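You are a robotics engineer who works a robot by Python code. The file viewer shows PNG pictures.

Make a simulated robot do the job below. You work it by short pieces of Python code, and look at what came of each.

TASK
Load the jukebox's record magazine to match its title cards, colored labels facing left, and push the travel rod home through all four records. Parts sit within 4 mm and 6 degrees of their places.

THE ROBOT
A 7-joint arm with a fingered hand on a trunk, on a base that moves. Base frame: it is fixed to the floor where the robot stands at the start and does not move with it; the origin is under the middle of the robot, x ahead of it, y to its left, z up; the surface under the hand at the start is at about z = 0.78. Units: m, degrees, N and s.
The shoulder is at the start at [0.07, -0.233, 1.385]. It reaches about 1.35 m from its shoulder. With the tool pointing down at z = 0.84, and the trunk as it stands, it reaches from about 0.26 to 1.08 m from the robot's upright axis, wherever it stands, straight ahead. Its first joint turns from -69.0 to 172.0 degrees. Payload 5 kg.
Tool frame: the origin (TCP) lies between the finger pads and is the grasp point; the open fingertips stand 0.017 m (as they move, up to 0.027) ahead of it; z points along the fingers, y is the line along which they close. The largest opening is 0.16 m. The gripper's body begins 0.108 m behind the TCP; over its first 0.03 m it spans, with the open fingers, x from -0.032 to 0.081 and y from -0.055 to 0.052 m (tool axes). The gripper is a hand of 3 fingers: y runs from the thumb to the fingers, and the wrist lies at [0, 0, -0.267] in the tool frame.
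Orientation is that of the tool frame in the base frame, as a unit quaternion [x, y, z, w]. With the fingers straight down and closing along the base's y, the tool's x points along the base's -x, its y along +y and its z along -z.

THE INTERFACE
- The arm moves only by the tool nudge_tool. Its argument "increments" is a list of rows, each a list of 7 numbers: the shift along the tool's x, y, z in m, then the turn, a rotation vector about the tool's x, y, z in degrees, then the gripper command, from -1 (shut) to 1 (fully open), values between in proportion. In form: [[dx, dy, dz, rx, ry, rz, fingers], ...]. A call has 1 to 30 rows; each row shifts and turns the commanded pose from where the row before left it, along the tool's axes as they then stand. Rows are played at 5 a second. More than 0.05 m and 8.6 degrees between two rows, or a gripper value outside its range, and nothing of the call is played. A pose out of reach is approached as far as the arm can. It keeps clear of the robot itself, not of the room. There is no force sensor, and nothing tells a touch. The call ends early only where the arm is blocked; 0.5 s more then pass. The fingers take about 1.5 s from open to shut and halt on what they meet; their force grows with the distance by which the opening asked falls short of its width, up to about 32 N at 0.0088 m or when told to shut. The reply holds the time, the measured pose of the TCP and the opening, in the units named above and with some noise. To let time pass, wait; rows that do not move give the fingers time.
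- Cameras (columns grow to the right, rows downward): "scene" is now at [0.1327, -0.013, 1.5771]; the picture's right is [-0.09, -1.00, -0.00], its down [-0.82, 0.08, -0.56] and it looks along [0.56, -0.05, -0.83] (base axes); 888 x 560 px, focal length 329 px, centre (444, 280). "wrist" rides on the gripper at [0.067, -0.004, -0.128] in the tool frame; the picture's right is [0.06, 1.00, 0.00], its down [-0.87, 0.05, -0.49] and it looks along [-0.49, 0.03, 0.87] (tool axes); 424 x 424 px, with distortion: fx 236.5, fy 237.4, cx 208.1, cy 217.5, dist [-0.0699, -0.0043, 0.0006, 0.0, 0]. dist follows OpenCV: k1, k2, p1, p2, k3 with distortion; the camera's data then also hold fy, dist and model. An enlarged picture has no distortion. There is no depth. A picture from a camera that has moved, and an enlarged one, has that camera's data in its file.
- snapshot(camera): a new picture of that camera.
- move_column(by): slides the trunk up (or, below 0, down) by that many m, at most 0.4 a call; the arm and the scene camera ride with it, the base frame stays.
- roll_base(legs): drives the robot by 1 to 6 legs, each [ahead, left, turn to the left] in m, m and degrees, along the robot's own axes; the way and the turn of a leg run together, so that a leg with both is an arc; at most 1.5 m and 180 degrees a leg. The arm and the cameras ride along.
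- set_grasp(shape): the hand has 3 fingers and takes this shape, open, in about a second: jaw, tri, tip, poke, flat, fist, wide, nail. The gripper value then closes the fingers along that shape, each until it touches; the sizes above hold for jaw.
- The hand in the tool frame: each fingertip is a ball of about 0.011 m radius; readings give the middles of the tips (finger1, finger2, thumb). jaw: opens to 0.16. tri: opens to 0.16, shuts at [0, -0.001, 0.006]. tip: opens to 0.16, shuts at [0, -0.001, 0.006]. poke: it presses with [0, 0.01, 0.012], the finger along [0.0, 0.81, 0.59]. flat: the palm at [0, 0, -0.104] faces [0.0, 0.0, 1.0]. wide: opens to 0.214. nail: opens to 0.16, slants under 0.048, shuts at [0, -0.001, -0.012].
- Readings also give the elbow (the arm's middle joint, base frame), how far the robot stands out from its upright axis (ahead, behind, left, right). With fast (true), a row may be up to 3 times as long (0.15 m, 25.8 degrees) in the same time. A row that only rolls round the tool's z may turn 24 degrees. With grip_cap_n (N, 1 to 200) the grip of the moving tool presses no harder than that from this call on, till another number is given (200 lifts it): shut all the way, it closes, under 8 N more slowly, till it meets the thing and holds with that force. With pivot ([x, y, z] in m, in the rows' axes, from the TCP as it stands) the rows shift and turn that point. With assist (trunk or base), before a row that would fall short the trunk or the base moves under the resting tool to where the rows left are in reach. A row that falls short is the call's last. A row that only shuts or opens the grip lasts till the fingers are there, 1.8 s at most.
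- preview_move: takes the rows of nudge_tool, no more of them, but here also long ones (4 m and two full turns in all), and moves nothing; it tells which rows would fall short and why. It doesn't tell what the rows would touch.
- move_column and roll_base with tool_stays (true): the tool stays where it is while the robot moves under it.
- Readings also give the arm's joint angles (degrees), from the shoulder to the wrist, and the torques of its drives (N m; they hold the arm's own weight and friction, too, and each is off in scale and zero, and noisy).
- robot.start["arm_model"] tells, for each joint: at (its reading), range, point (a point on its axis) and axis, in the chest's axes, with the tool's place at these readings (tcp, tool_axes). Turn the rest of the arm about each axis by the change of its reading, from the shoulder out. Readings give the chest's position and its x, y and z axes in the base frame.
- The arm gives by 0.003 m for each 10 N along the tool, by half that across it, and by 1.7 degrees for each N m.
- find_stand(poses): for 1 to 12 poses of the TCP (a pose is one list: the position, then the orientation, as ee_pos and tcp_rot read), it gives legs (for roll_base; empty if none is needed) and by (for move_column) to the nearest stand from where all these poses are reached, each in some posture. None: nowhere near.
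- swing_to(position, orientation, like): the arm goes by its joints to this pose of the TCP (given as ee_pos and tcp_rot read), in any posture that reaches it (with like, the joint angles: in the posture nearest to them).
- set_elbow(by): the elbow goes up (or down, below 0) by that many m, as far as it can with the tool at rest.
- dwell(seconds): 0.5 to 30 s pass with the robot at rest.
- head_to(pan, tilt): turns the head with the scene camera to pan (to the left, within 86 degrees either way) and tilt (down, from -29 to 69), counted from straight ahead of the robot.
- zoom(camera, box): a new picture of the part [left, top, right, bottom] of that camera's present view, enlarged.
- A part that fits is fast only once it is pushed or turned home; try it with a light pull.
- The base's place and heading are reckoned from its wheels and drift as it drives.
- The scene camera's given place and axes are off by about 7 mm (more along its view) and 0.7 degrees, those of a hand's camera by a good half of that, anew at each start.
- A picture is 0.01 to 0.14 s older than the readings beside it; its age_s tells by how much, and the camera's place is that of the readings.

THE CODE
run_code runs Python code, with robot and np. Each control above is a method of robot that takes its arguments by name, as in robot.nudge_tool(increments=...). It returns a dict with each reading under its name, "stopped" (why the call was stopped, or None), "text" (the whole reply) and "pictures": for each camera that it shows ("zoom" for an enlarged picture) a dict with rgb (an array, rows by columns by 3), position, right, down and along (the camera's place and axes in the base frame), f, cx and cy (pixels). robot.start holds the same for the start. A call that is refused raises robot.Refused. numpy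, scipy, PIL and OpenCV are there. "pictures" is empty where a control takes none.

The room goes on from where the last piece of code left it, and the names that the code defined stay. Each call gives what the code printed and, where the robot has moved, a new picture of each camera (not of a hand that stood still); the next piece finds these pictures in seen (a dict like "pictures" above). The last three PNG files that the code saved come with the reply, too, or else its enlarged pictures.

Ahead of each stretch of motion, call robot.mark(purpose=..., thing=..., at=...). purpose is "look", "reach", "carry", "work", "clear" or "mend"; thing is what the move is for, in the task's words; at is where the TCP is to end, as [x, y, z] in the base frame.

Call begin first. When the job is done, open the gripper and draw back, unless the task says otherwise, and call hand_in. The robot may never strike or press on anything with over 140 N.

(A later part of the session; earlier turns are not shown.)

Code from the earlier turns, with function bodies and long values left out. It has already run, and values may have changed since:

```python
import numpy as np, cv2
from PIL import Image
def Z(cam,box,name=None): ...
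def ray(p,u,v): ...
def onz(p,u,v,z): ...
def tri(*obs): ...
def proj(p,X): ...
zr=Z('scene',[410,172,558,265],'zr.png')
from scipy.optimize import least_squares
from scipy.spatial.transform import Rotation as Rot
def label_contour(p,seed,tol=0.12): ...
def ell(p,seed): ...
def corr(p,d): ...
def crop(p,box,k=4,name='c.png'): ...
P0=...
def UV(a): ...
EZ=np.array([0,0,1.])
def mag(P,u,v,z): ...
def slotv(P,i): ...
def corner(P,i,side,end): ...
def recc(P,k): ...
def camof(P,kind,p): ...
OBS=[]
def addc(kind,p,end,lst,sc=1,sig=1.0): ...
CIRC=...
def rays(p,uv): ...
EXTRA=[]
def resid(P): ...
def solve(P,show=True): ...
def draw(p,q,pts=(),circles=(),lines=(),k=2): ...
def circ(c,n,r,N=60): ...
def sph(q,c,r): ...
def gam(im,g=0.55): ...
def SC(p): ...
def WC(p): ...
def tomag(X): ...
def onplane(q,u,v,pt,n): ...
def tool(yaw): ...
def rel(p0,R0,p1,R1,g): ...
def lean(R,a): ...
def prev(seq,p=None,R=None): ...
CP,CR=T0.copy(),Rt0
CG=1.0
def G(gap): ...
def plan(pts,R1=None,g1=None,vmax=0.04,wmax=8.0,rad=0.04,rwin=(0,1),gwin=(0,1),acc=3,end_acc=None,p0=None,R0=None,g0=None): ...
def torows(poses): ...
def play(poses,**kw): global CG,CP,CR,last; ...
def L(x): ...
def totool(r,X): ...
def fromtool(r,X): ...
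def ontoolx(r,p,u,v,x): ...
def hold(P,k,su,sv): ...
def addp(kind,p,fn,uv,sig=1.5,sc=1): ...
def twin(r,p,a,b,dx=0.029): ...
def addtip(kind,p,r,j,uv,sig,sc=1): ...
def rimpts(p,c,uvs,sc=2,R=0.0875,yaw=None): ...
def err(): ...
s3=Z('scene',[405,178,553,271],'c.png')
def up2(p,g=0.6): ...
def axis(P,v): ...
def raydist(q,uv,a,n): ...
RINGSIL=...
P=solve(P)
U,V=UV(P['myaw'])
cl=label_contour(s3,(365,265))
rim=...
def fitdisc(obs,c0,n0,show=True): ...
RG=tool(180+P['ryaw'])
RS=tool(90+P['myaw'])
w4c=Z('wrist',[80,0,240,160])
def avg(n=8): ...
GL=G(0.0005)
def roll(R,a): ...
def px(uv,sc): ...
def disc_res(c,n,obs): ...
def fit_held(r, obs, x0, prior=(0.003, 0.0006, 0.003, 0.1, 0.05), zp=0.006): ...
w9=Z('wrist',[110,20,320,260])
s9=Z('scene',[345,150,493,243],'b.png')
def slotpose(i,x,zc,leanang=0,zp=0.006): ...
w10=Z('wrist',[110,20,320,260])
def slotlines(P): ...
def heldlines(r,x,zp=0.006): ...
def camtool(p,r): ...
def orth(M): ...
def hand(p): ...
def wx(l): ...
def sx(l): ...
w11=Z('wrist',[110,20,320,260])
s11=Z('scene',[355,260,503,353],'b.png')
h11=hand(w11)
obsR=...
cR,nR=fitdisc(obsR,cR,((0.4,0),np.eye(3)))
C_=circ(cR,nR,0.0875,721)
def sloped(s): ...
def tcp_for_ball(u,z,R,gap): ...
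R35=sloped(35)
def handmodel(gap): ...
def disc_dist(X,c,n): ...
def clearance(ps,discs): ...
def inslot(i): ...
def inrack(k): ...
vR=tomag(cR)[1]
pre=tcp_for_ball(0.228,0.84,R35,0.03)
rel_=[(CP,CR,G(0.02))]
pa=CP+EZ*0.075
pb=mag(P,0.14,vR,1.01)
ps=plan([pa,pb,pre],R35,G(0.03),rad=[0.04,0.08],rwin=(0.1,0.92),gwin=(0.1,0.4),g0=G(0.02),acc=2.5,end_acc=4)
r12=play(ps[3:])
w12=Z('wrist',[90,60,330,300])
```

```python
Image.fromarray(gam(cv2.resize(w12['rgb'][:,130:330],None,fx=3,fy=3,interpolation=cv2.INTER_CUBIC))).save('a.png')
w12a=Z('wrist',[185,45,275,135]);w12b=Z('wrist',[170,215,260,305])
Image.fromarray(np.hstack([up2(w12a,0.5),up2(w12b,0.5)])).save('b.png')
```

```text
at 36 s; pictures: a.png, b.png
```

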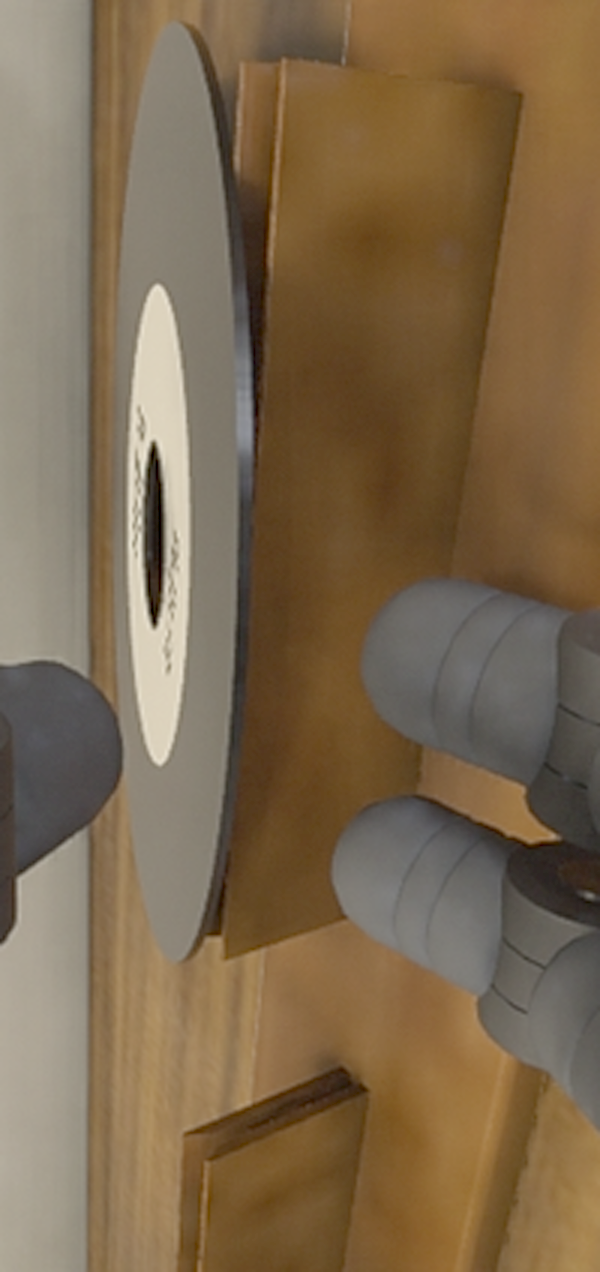

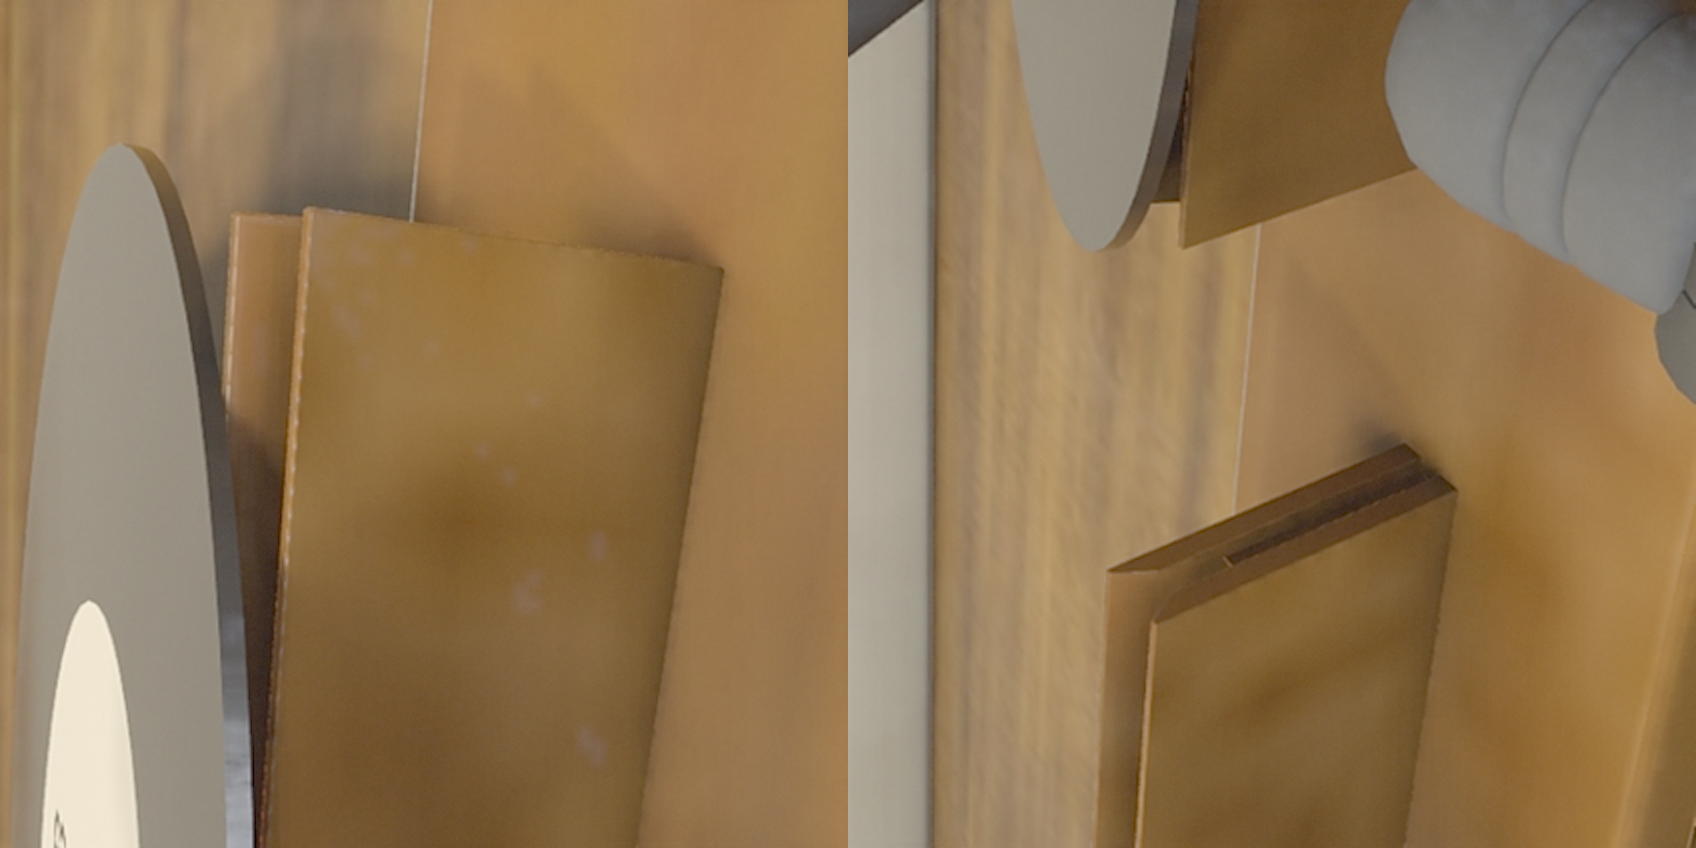

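```python
VIEWS={}
def vid(kind,p):
    key=(kind,)+tuple(np.round(p['position'],4))+tuple(np.round(p['along'],4))
    return VIEWS.get(key),key
def camof(P,kind,p):
    d=np.array([P[kind+str(i)] for i in range(6)]);j,_=vid(kind,p)
    if j is not None and 'V%d_0'%j in P: d=d+np.array([P['V%d_%d'%(j,i)] for i in range(6)])
    return corr(p,d)
def regviews():
    for o in OBS+CIRC+RINGSIL:
        kind,p=o[0],o[1];j,key=vid(kind,p)
        if j is None and kind=='w':
            j=VIEWS[key]=len(VIEWS)
            for i in range(6): P['V%d_%d'%(j,i)]=0.;P0['V%d_%d'%(j,i)]=0.
def resid(P):
    r=[];cache={}
    def C(kind,p):
        if id(p) not in cache: cache[id(p)]=camof(P,kind,p)
        return cache[id(p)]
    for kind,p,fn,uv,sig in OBS: r+=list((proj(C(kind,p),fn(P))[0]-uv)/sig)
    U,V=UV(P['ryaw'])
    for kind,p,k,c in CIRC:
        q=C(kind,p);cc=recc(P,k);uv=c[np.linspace(0,len(c)-1,24).astype(int)]
        d=rays(q,uv);t=((cc-q['position'])@U)/(d@U);X=q['position']+d*t[:,None]
        r+=list((np.linalg.norm(X-cc,axis=1)-P['rl'])/0.0008)
    for f in EXTRA: r+=list(f(P,C))
    r+=[P['s0']/5,P['s1']/5,P['s2']/7,P['s3']/.5,P['s4']/.5,P['s5']/.5,P['w0']/2.5,P['w1']/2.5,P['w2']/4,P['w3']/.3,P['w4']/.3,P['w5']/.3]
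    for k in P:
        if k[0]=='V': r.append(P[k]/(0.8 if int(k[-1])<3 else 0.08))
        elif not(k[0] in 'sw' and k[1:].isdigit()): r.append((P[k]-P0[k])/(10 if 'yaw' in k else 0.1))
    return np.array(r)
def solve(P,show=True):
    ks=list(P);x0=np.array([P[k] for k in ks])
    s=least_squares(lambda x:resid(dict(zip(ks,x))),x0,x_scale='jac',loss='soft_l1',f_scale=2,max_nfev=15)
    sd=np.sqrt(np.diag(np.linalg.pinv(s.jac.T@s.jac)))
    print('rms',np.sqrt(np.mean(s.fun**2)));print(', '.join('%s %.4f(%.4f)'%(k,a,b) for k,a,b in zip(ks,s.x,sd) if k[0]!='V'))
    return dict(zip(ks,s.x))
addp('w',w12a,lambda P:hold(P,'r',-1,-1),(309,207),1.5,2);addp('w',w12a,lambda P:hold(P,'r',1,-1),(232,213),1.5,2)
addp('w',w12b,lambda P:hold(P,'r',-1,1),(1183-848,247),1.5,2);addp('w',w12b,lambda P:hold(P,'g',-1,-1),(1156-848,622),1.5,2);addp('w',w12b,lambda P:hold(P,'g',1,-1),(1108-848,572),1.5,2)
for (i,s),uv in {(4,-1):(362,250),(3,-1):(512,261),(3,1):(539,263),(2,-1):(657,271),(2,1):(684,274),(1,-1):(798,282),(1,1):(825,285)}.items():
    addp('w',w10,lambda P,i=i,s=s:corner(P,i,s,-1),uv,1.0,2)
for (i,s),uv in {(4,-1):(1220,254),(3,-1):(1405,266),(3,1):(1437,269),(2,-1):(1580,279),(2,1):(1612,282)}.items():
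    addp('w',w11,lambda P,i=i,s=s:corner(P,i,s,-1),(uv[0]-848,uv[1]),1.0,2)
addp('s',s9,lambda P:hold(P,'g',-1,1),(303,498));addp('s',s9,lambda P:hold(P,'g',-1,-1),(580,500));addp('s',s9,lambda P:hold(P,'g',1,1),(305,484));addp('s',s9,lambda P:hold(P,'g',1,-1),(579,486))
addp('w',w9,lambda P:hold(P,'g',1,-1),(357,251),1.0,2);addp('w',w9,lambda P:hold(P,'g',-1,-1),(384,253),1.0,2)
regviews();P=solve(P);U,V=UV(P['myaw'])
print([np.round([P['V%d_%d'%(j,i)] for i in range(6)],2).tolist() for j in VIEWS.values()])
def wx3(l): return np.array([((x+.5)/3-.5+130,(y+.5)/3-.5) for x,y in l])
obsR=[(SC(s3),cl[::12],P['rl'],0.0005),(SC(s3),rim,0.0875,0.001),
 (WC(w4c),px([(58,0),(120,120),(200,222),(290,290),(400,318),(520,296),(640,213),(725,115),(790,0)],2),0.0875,0.001)]
def fitdisc2(obs,c0,n0):
    a=np.cross(n0,V);a/=np.linalg.norm(a);b=np.cross(n0,a)
    nn=lambda x:(n0+x[3]*a+x[4]*b)/np.linalg.norm(n0+x[3]*a+x[4]*b)
    s=least_squares(lambda x:disc_res(c0+x[:3],nn(x),obs),np.zeros(5),x_scale=[1e-3]*3+[1e-2]*2,loss='soft_l1')
    print('rms',np.sqrt(np.mean(s.fun**2)));return c0+s.x[:3],nn(s.x)
ob=[(SC(s3),cl[::24],P['rl'],0,2),(SC(s3),rim,0.0875,0,3),(WC(w12),wx3([(177,21),(128,180),(115,400),(125,780),(178,962),(216,850),(238,600),(238,400),(222,170)]),0.0875,0,0.7),(WC(w12),wx3([(157,284),(159,766),(191,530),(127,520)]),P['rl'],0,0.7),(WC(w4c),obsR[2][1],0.0875,0,2)]
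cR,nR=fitdisc2(ob,cR,nR)
C_=circ(cR,nR,0.0875,721);print(tomag(cR),nR@U,nR@V,np.degrees(np.arccos(nR[2])),'lowest',tomag(C_[C_[:,2].argmin()]),'highest',tomag(C_[C_[:,2].argmax()]))
print('holder',tomag(hold(P,'r',-1,1)),tomag(hold(P,'r',1,1)))
def handc(p):
    q=WC(p);d=np.array([P['w'+str(i)] for i in range(6)])
    Rd=Rot.from_rotvec(np.radians(d[3:])).as_matrix();R=np.stack([q['right'],q['down'],q['along']],1)@Rd.T
    return hand(dict(position=q['position']-R@d[:3]*1e-3,right=R[:,0],down=R[:,1],along=R[:,2]))
h12=handc(w12);print('hand',tomag(h12['ee_pos']),'cmd',tomag(CP),'read',tomag(r12['ee_pos']),[tomag(fromtool(h12,t)) for t in r12['fingertips']])
```

```text
rms 0.43596174965978174
mx 0.5394(0.0006), my 0.0622(0.0007), myaw -5.4314(0.1240), mz 0.8392(0.0013), pitch 0.0499(0.0002), L 0.1390(0.0004), w 0.0094(0.0001), ryaw -5.4741(0.1366), rx 0.7943(0.0010), ry -0.1871(0.0005), rz 0.8863(0.0014), rl 0.0464(0.0002), rv_b 0.5683(0.0016), rv_g 0.1892(0.0005), rv_y -0.1894(0.0007), plz 0.7943(0.0016), plu 0.0934(0.0006), plv 0.1293(0.0005), s0 1.7549(1.6558), w0 -0.2920(0.6666), s1 -4.6510(1.9252), w1 4.3434(0.6993), s2 0.6914(2.0820), w2 -2.3137(1.0227), s3 -0.3225(0.1187), w3 0.2807(0.0976), s4 0.2863(0.1013), w4 -0.0159(0.1093), s5 -0.1144(0.1059), w5 -0.2271(0.1218), hu 0.0025(0.0009), hw 0.0049(0.0002), hl 0.0695(0.0003), hz 0.8371(0.0011), rR 0.0875(0.1000), tz -0.0002(0.0010), ty -0.0004(0.0005), az 0.8873(0.0013), au 0.0003(0.0002), vRi -0.1036(0.0005), vRo -0.1297(0.0006), vLi 0.1082(0.0008), ar 0.0149(0.0001)
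[[0.4, -0.5, 0.12, -0.01, 0.01, -0.03], [-0.57, 0.61, 0.3, -0.0, -0.0, 0.03], [-0.24, 0.6, -0.88, 0.01, -0.01, -0.01], [0.73, -0.49, 0.28, 0.02, 0.03, 0.0], [-0.49, -0.56, -0.18, 0.03, -0.02, -0.02], [0.35, 0.31, -0.04, -0.01, 0.01, 0.02], [-0.19, 0.38, 0.21, -0.02, -0.01, -0.01]]
rms 0.6139363695285982
[ 0.3368 -0.2151  0.8166] 0.4055921193005807 -0.0017319000801272087 23.928469483152988 lowest [ 0.4167 -0.2156  0.7811] highest [ 0.2568 -0.2146  0.8521]
holder [ 0.275  -0.1545  0.8371] [ 0.2848 -0.1545  0.8371]
hand [ 0.237  -0.2147  0.8647] cmd [ 0.2376 -0.2163  0.8647] read [ 0.2375 -0.2139  0.8665] [array([ 0.2285, -0.2293,  0.8403]), array([ 0.2285, -0.1998,  0.8406]), array([ 0.256 , -0.2149,  0.8836])]
at 36 s; pictures: none, as the robot has not moved
```

```python
off=h12['ee_pos']-CP
BT=np.array([0,0.0247,0.0068]);vR=tomag(cR)[1]
def ballpose(u,z,s): R=sloped(s);return (mag(P,u,vR,z)-R.apply(BT)-off,R,CG)
way=[(0.235,0.838,35),(0.246,0.835,35),(0.256,0.833,35),(0.2615,0.8345,35),(0.2628,0.842,35.5),(0.267,0.851,36.5),(0.276,0.8565,38),(0.287,0.860,40),(0.296,0.862,41.5),(0.300,0.863,42)]
ps=[ballpose(*w) for w in way]
print(robot.preview_move(increments=torows(ps))['text'].split('\n')[0])
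r13=play(ps)
w13=Z('wrist',[90,40,350,300])
Image.fromarray(gam(cv2.resize(w13['rgb'],None,fx=3,fy=3,interpolation=cv2.INTER_CUBIC))).save('a.png')
```

```text
every row is in reach
n 10 t 38.9 pos [0.8288, -0.1819, 0.8886] err mm [-0.7247  1.1923  2.6354] rot err [ 0.0424 -0.0506 -0.0082] gap 0.0266 
 tips [[0.0147, 0.0248, 0.0069], [-0.0148, 0.0247, 0.0067], [0.0, -0.0264, 0.0048]] 
 q [94.8, 34.1, -127.5, 114.0, -44.3, -57.2, -16.1] tau [52.76, -0.21, 18.19, 2.2, 0.5, -1.22, 0.04] chest [0.0068, -0.0051, 1.3809]
at 39 s; pictures: scene, wrist, a.png
```

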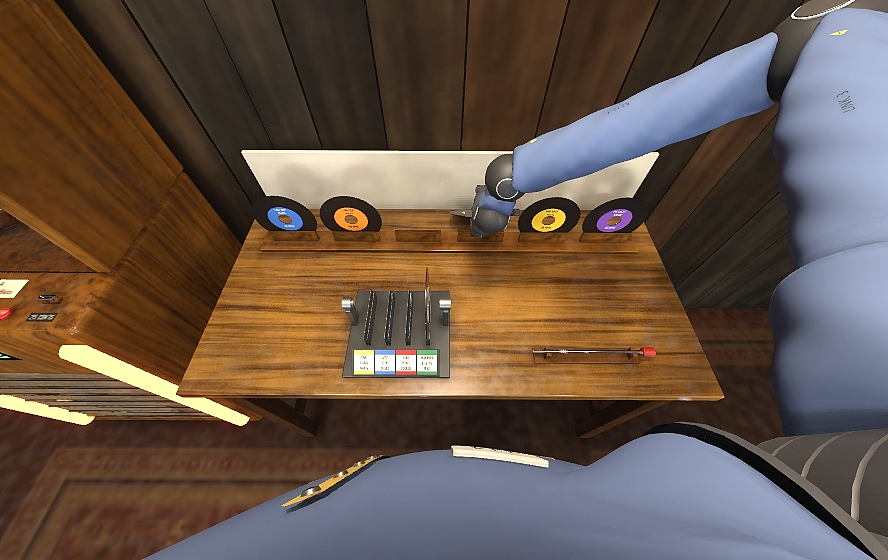

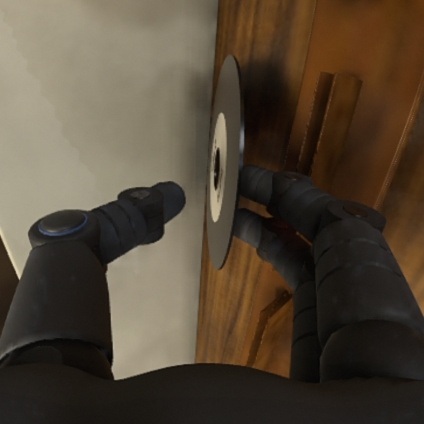

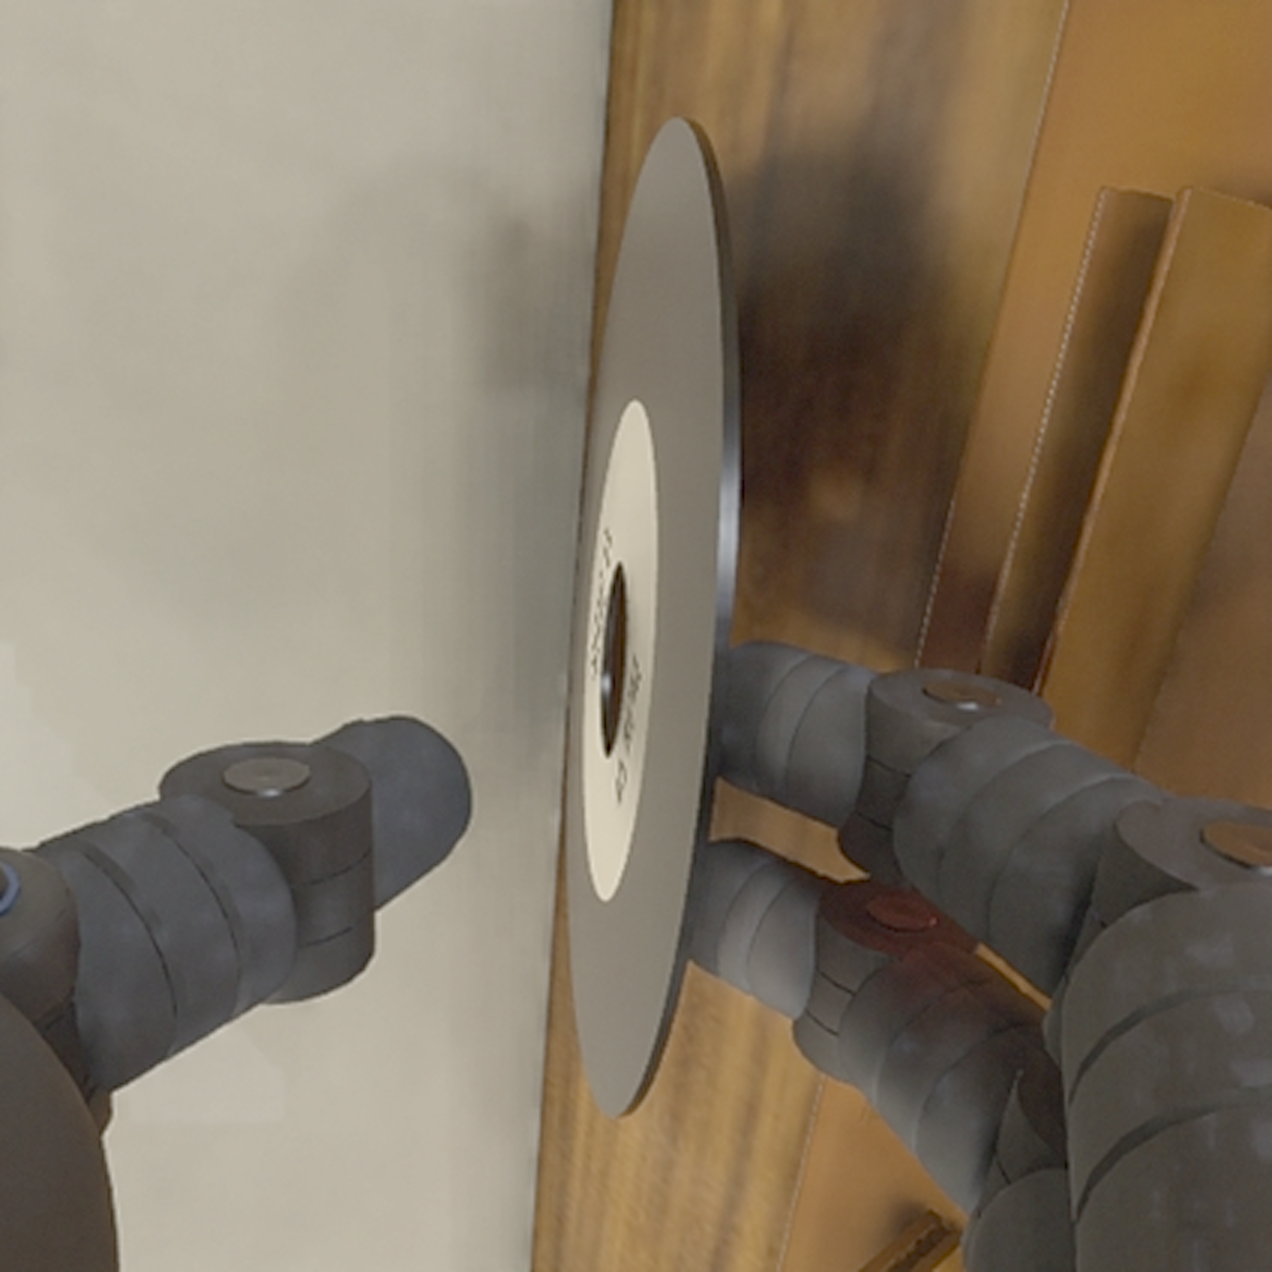

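```python
q=WC(w13);h13=handc(w13)
ob=[(q,px([(679,117),(625,230),(590,420),(568,850),(582,1040),(617,1118),(668,1020),(700,800),(717,560),(722,350),(712,200)],3),0.0875,0,0.7),(q,px([(635,400),(606,902),(657,500),(583,760),(645,720)],3),P['rl'],0,0.7)]
c2,n2=fitdisc2(ob,mag(P,0.36,vR,0.832),U*0.6+EZ*0.8)
C_=circ(c2,n2,0.0875,721);print(tomag(c2),n2@U,n2@V,np.degrees(np.arccos(n2[2])),'lowest',tomag(C_[C_[:,2].argmin()]),'highest',tomag(C_[C_[:,2].argmax()]))
print('centre in tool',totool(h13,c2),Rot.from_quat(h13['tcp_rot']).inv().apply(n2))
for t in r13['fingertips']:
    D=fromtool(h13,t)-c2;h=D@n2;print('tip: above face',round(h,4),'depth',round(0.0875-np.linalg.norm(D-h*n2),4))
```

```text
rms 1.1109148093339885
[ 0.3617 -0.2163  0.8359] 0.6053550312443685 -0.013076294011135968 37.26455978586716 lowest [ 0.4313 -0.218   0.7829] highest [ 0.2921 -0.2147  0.8889]
centre in tool [0.0004 0.0073 0.0716] [ 0.0112 -0.9968 -0.0786]
tip: above face -0.0122 depth 0.0201
tip: above face -0.0124 depth 0.0198
tip: above face 0.0388 depth 0.0236
at 39 s; pictures: none, as the robot has not moved
```

```python
ps=[ballpose(0.3018,0.8617,43.5),ballpose(0.3035,0.8603,45)]
ps+=[(ps[-1][0],ps[-1][1],GL)]
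r14=play(ps,grip_cap_n=5)
w14=Z('wrist',[90,40,350,300])
Image.fromarray(gam(cv2.resize(w14['rgb'],None,fx=3,fy=3,interpolation=cv2.INTER_CUBIC))).save('a.png')
```

```text
n 3 t 41.2 pos [0.8348, -0.1823, 0.8835] err mm [0.6133 1.2365 0.8673] rot err [ 0.0019 -0.1088 -0.0485] gap 0.0 
 tips [[0.0154, 0.0108, 0.0065], [-0.0152, 0.0089, 0.006], [0.0009, -0.011, 0.0053]] 
 q [93.5, 35.7, -123.1, 113.1, -47.9, -53.3, -17.2] tau [50.95, 0.93, 19.39, 1.54, 0.45, -1.15, 0.09] chest [0.0071, -0.0061, 1.3731]
at 41 s; pictures: scene, wrist, a.png
```

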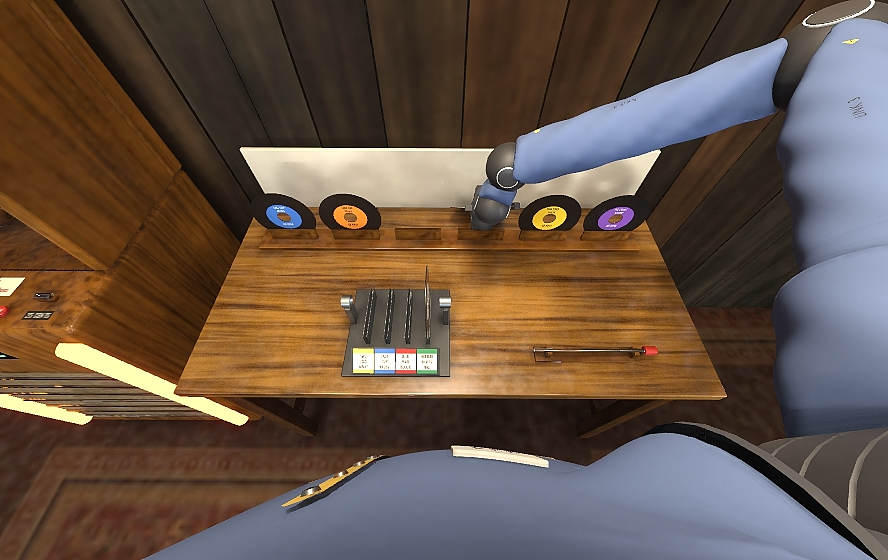

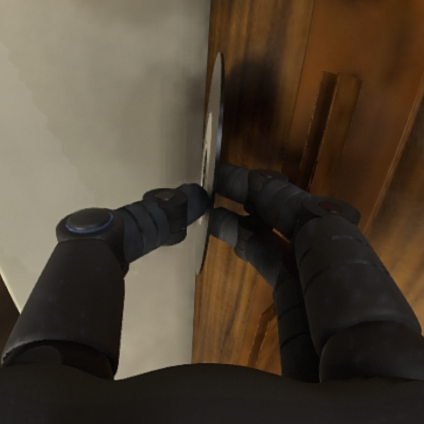

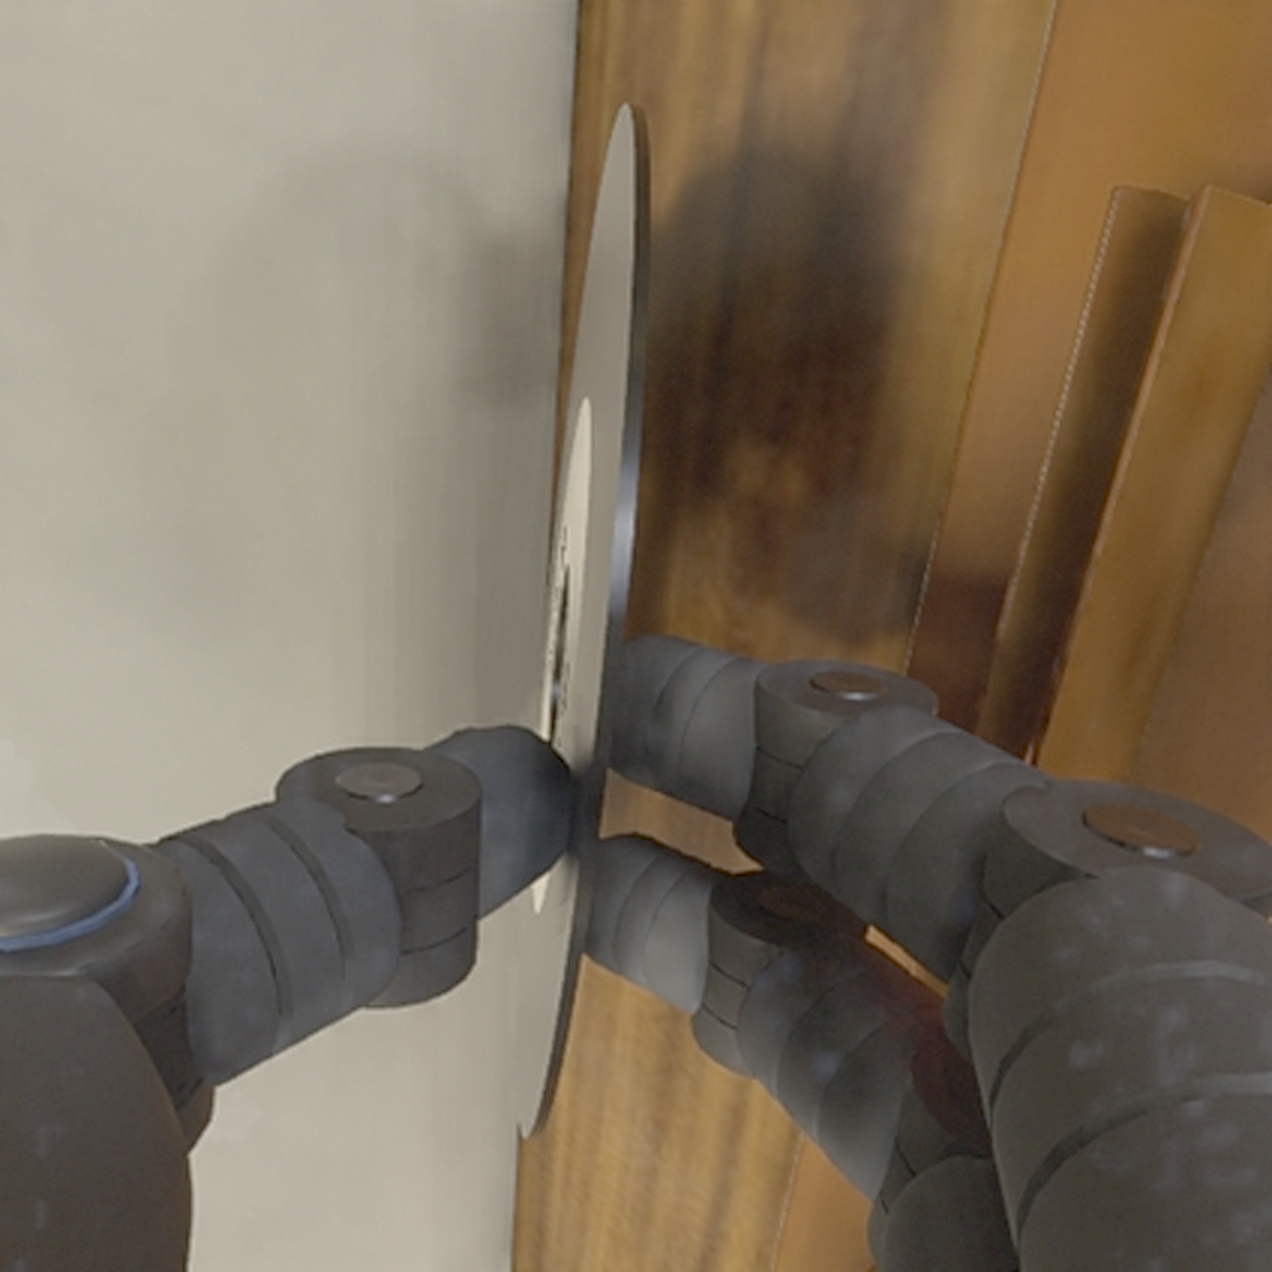

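```python
Rh=roll(tool(180+P['ryaw']),-3.5)
ps=plan([mag(P,0.30,vR,1.02)],Rh,vmax=0.012,wmax=4.5,rwin=(0.03,0.9),acc=2,end_acc=2)
print(len(ps),robot.preview_move(increments=torows(ps))['text'].split('\n')[0])
print(np.array([tomag(p+R.apply([0,-0.003,0.153])) for p,R,g in ps]))
robot.mark(purpose='mend',thing='fallen red record (Blue Plate Boogie)',at=L(ps[-1][0]))
r15=play(ps)
w15=Z('wrist',[110,20,320,290]);s15=Z('scene',[410,150,558,243],'b.png')
Image.fromarray(gam(cv2.resize(w15['rgb'],None,fx=3,fy=3,interpolation=cv2.INTER_CUBIC))).save('a.png')
```

```text
15 every row is in reach
[[ 0.4265 -0.2167  0.7806]
 [ 0.4207 -0.2166  0.7859]
 [ 0.4115 -0.2165  0.7904]
 [ 0.4009 -0.2164  0.7939]
 [ 0.39   -0.2162  0.797 ]
 [ 0.3787 -0.2161  0.8003]
 [ 0.367  -0.216   0.8041]
 [ 0.3549 -0.2159  0.8088]
 [ 0.3426 -0.2158  0.8145]
 [ 0.33   -0.2157  0.8216]
 [ 0.3172 -0.2155  0.8305]
 [ 0.3049 -0.2154  0.8415]
 [ 0.2954 -0.2153  0.8532]
 [ 0.2941 -0.2152  0.863 ]
 [ 0.2937 -0.2151  0.8671]]
n 15 t 44.8 pos [0.8178, -0.1797, 1.0222] err mm [0.1142 0.6672 2.2   ] rot err [-0.0722  0.3163 -0.0371] gap 0.0 
 tips [[0.0154, 0.0108, 0.0065], [-0.0152, 0.0089, 0.006], [0.0009, -0.011, 0.0053]] 
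 q [107.0, 29.9, -116.6, 92.5, -73.2, 17.0, -23.6] tau [58.02, -2.59, 19.55, -3.29, -0.24, 0.28, 0.01] chest [0.0063, -0.0035, 1.3746]
at 45 s; pictures: scene, wrist, b.png, a.png
```

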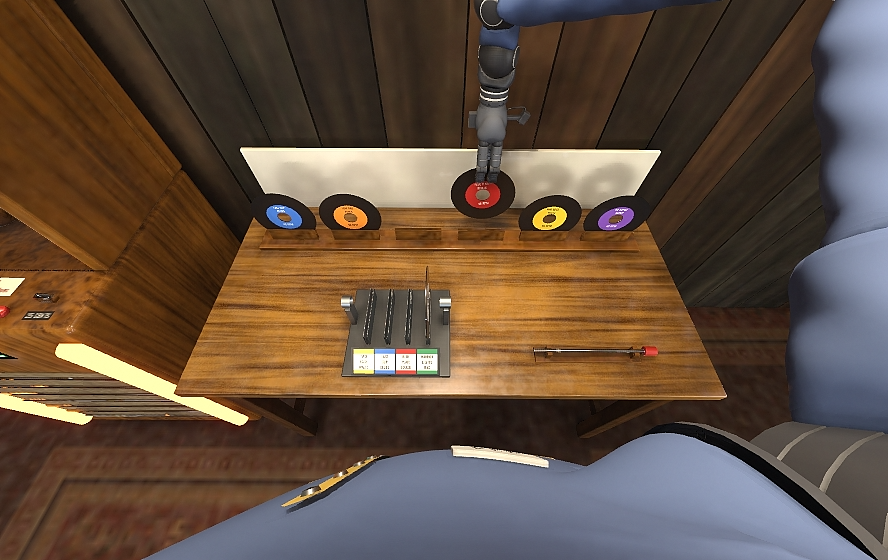

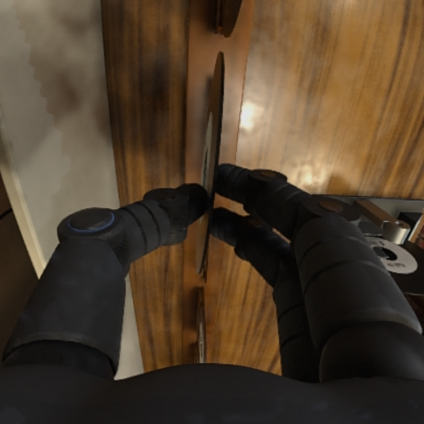

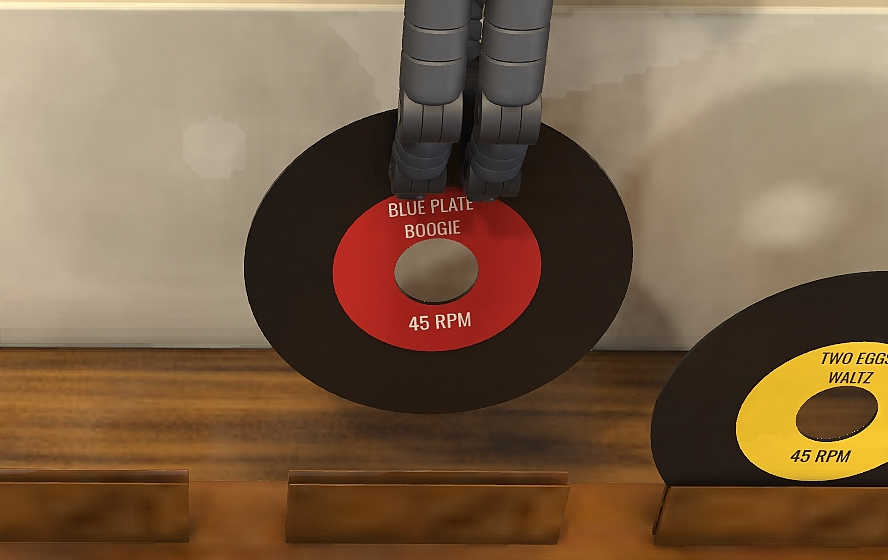

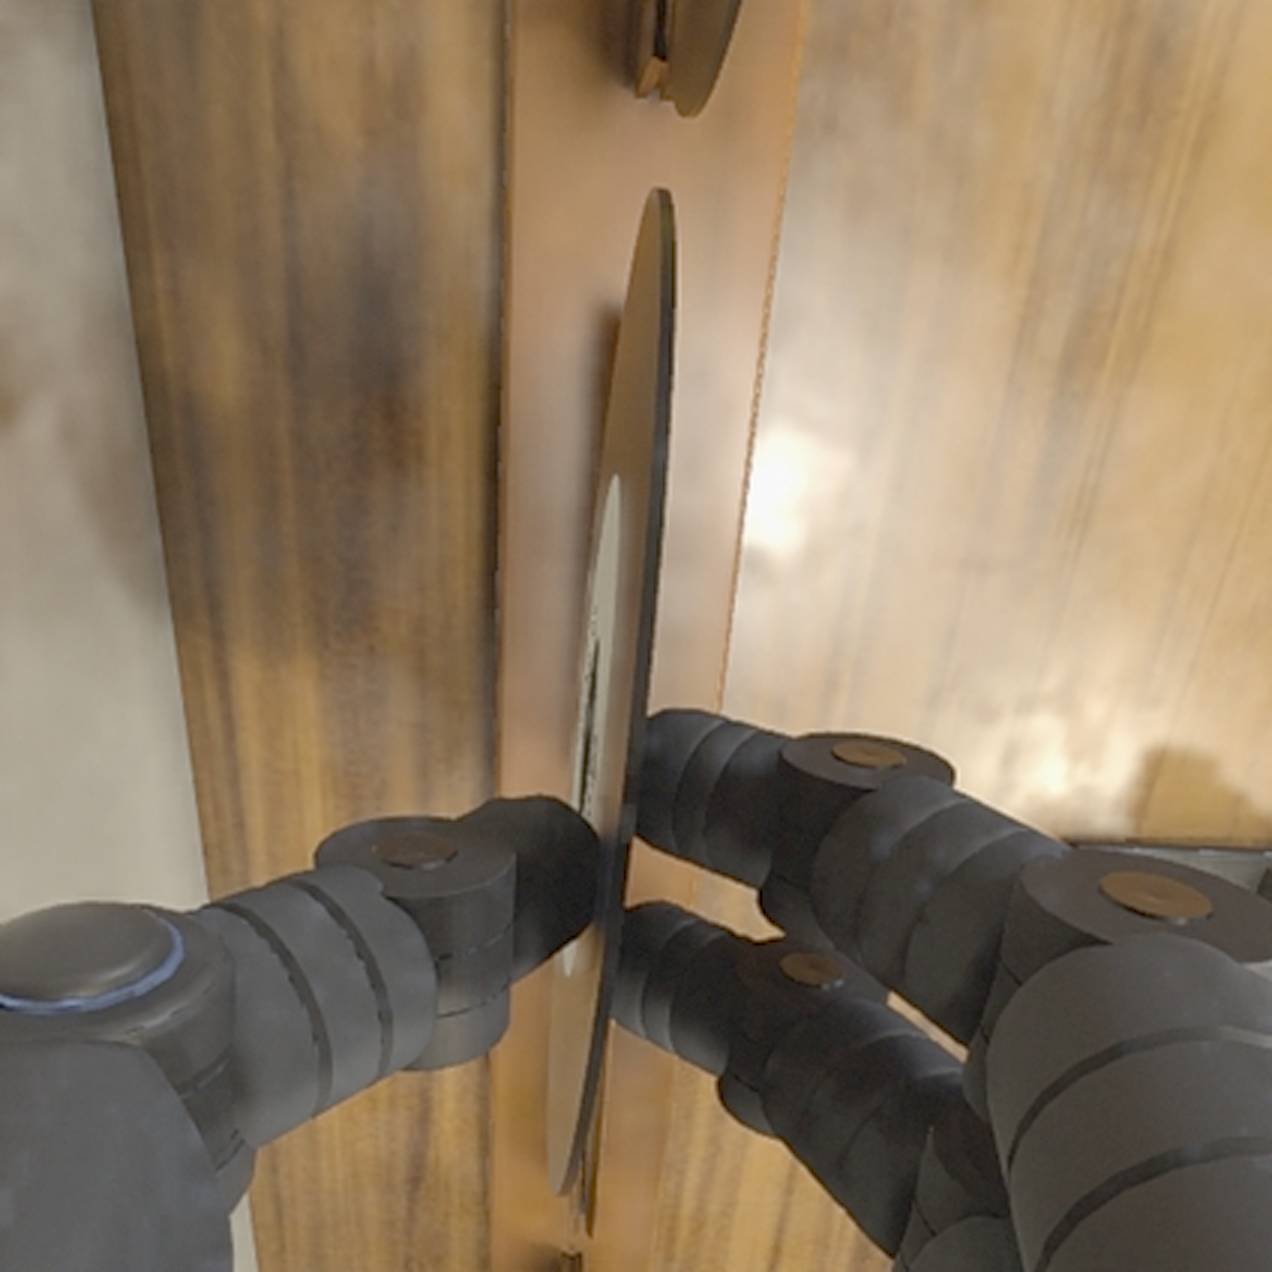

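```python
h15=handc(w15);q=WC(w15);qs=SC(s15)
obs=[(q,px([(658,189),(633,250),(612,380),(551,1060),(550,1150),(561,1195)],3),0.0875,-0.001,0.7),(q,px([(674,220),(675,320),(667,500),(650,700),(629,870),(607,1040),(585,1160)],3),0.0875,0.001,0.7),
     (q,px([(616,475),(569,976),(618,600)],3),P['rl'],-0.001,0.7),
     (qs,np.array([(244,266),(633,255),(437,413),(300,371),(575,368)],float),0.0875,0.001,3),(qs,np.array([(333,272),(541,264),(437,351)],float),P['rl'],0.001,3)]
xr,hc,hn=fit_held(h15,obs,np.array([0,-0.002,0.068,-0.05,0.04]),prior=(0.003,0.002,0.005,0.1,0.1))
hl=heldlines(h15,xr)
cw=fromtool(h15,hc);nw=Rot.from_quat(h15['tcp_rot']).apply(hn)
a=onplane(qs,440,321,cw,nw);b=onplane(qs,433,228,cw,nw);d=Rot.from_quat(h15['tcp_rot']).inv().apply(a-b);spin=np.degrees(np.arctan2(d[0],d[2]));print('spin',spin)
a=onplane(SC(zr),429,336,recc(P,'r'),U);b=onplane(SC(zr),440,259,recc(P,'r'),U);print('at the start',np.degrees(np.arctan2(-(a-b)@V,-(a-b)[2])))
def held(ps,x,zp=0.006):
    n=np.array([-x[4],1,-x[3]]);n/=np.linalg.norm(n);c=np.array([x[0],x[1]+x[3]*(x[2]-zp)+x[4]*x[0],x[2]])
    return [(p+R.apply(c),R.apply(n)) for p,R,g in ps]
def heldclear(ps,x,discs):
    out=[]
    for c,n in held(ps,x):
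        X=np.vstack([circ(c,n,r,72) for r in (0.0875,0.06,0.03)]);out.append([disc_dist(X,cc,nn).min() for cc,nn in discs]+list(tomag(c)))
    return np.array(out)
pre,Rp=slotpose(3,xr,0.941,-spin);seat,_=slotpose(3,xr,0.888,-spin);print(pre,seat,np.degrees((RS.inv()*Rp).as_rotvec()))
a=CP+EZ*0.035-U*0.02;b=mag(P,0.2,-0.025,1.075);c_=pre+EZ*0.05+U*0.02
ps=plan([a,b,c_,pre],Rp,rad=[0.03,0.1,0.045],rwin=(0.03,0.68),vmax=0.028,wmax=6,acc=4,end_acc=4)
print(len(ps),robot.preview_move(increments=torows(ps))['text'].split('\n')[0])
print(np.hstack([heldclear(ps,xr,[inslot(4),inrack('y')]),clearance(ps,[inslot(4)])]))
```

```text
rms 0.57 x [ 0.0014 -0.0003  0.0647 -0.0299  0.0446] tilt [-1.7135  2.5546] sd [0.0003 0.0001 0.0008 0.0026 0.0019]
centre [ 0.2971 -0.217   0.9572] bottom [ 0.294  -0.2169  0.8698] tilt 2.05 yaw -57.2
spin 8.834647779333562
at the start -0.11934353087940991
[0.5285 0.0382 1.0052] [0.5285 0.0382 0.9522] [-1.5098 -8.8328 -2.6547]
25 every row is in reach
[[ 0.2213  0.0374  0.2957 -0.2165  0.9594  0.243   1.0067]
 [ 0.2174  0.0397  0.29   -0.2162  0.9692  0.2429  1.0165]
 [ 0.2125  0.0508  0.2803 -0.2104  0.9832  0.2395  1.0304]
 [ 0.2043  0.0747  0.2695 -0.1931  0.9924  0.2288  1.0394]
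 [ 0.1965  0.0987  0.2621 -0.174   0.9946  0.2177  1.0414]
 [ 0.1872  0.1215  0.2557 -0.1568  0.9963  0.2093  1.043 ]
 [ 0.1752  0.1437  0.2499 -0.1409  0.998   0.1995  1.0444]
 [ 0.1607  0.1656  0.2444 -0.1258  0.9995  0.1906  1.0458]
 [ 0.1445  0.1872  0.2389 -0.1112  1.0011  0.1835  1.0471]
 [ 0.127   0.2088  0.233  -0.0972  1.0025  0.1771  1.0482]
 [ 0.1088  0.2301  0.2258 -0.0839  1.0036  0.1701  1.0492]
 [ 0.0907  0.2508  0.2173 -0.0713  1.0046  0.1631  1.0499]
 [ 0.0733  0.2704  0.2072 -0.0596  1.0053  0.1561  1.0504]
 [ 0.0578  0.2878  0.1951 -0.0489  1.0056  0.1488  1.0505]
 [ 0.0454  0.3017  0.1806 -0.0396  1.0055  0.1409  1.0502]
 [ 0.0397  0.3109  0.1628 -0.032   1.0048  0.132   1.0493]
 [ 0.0427  0.3159  0.1402 -0.0267  1.0033  0.1209  1.0476]
 [ 0.0488  0.3192  0.114  -0.025   1.0009  0.1082  1.0451]
 [ 0.0488  0.3269  0.0873 -0.025   0.9981  0.0957  1.0423]
 [ 0.0488  0.3364  0.0605 -0.025   0.9952  0.0841  1.0393]
 [ 0.0489  0.346   0.0351 -0.0249  0.9869  0.0712  1.0311]
 [ 0.0489  0.3528  0.016  -0.0249  0.9711  0.0557  1.0153]
 [ 0.0489  0.3558  0.0063 -0.0249  0.9559  0.0435  1.0001]
 [ 0.0489  0.3571  0.0017 -0.0249  0.9454  0.0363  0.9896]
 [ 0.0489  0.3577  0.     -0.0249  0.941   0.0338  0.9852]]
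at 45 s; pictures: scene, wrist
```

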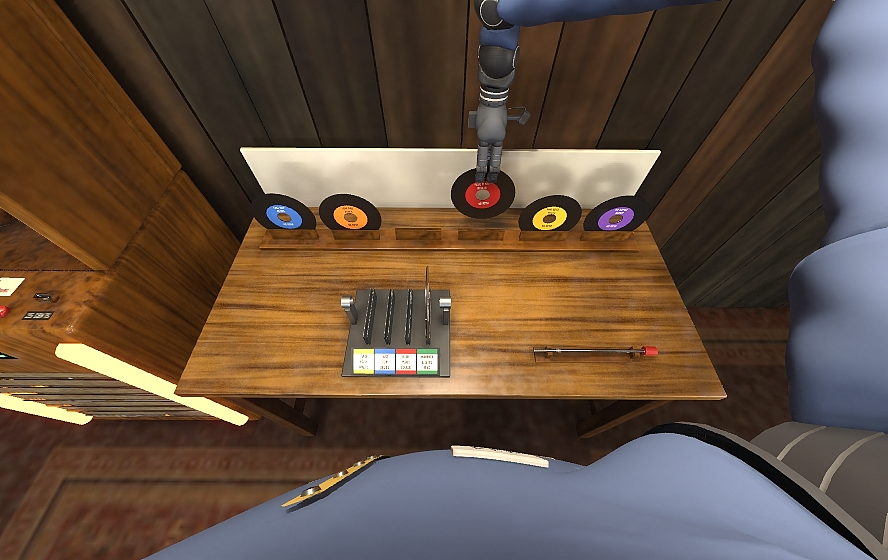

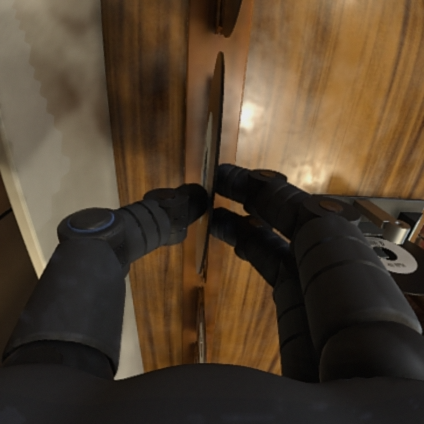

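```python
OFF=np.array([0.0003,0.0018,0.0015])
ps=plan([a,b,c_-OFF,pre-OFF],Rp,rad=[0.03,0.1,0.045],rwin=(0.03,0.68),vmax=0.028,wmax=6,acc=4,end_acc=4)
robot.mark(purpose='carry',thing='red record (Blue Plate Boogie)',at=L(seat))
r16=play(ps)
def look(x,sbox):
    w=Z('wrist',[110,20,320,290]);s=Z('scene',sbox);h=handc(w);hl=heldlines(h,x)
    print('hand err',(h['ee_pos']-CP)*1e3)
    Image.fromarray(np.hstack([gam(cv2.resize(w['rgb'],None,fx=3,fy=3,interpolation=cv2.INTER_CUBIC))[:,400:900],gam(draw(w,WC(w),lines=hl+slotlines(P),k=3))[:,400:900]])).save('a.png')
    Image.fromarray(np.hstack([up2(s,0.6)[:,560:1260],gam(draw(s,SC(s),lines=hl+slotlines(P),k=2),0.6)[:,560:1260]])).save('b.png')
    return w,s,h
w16,s16,h16=look(xr,[362,265,452,350])
```

```text
n 25 t 50.2 pos [0.5284, 0.04, 1.006] err mm [0.2487 3.5504 2.2978] rot err [-0.0718  0.1772  0.2144] gap 0.0 
 tips [[0.0149, 0.0109, 0.007], [-0.0149, 0.0093, 0.0069], [0.0009, -0.011, 0.0053]] 
 q [107.5, 13.8, -110.0, 131.5, -70.4, -5.8, 117.9] tau [47.82, 2.94, 16.49, -1.36, -0.27, -0.03, 0.1] chest [0.0063, -0.0029, 1.3726]
centre [ 0.0007 -0.0242  0.9405] bottom [ 0.0007 -0.0243  0.853 ] tilt -0.06 yaw -0.08
hand err [1.1567 2.5384 0.9981]
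at 50 s; pictures: scene, wrist, a.png, b.png
```

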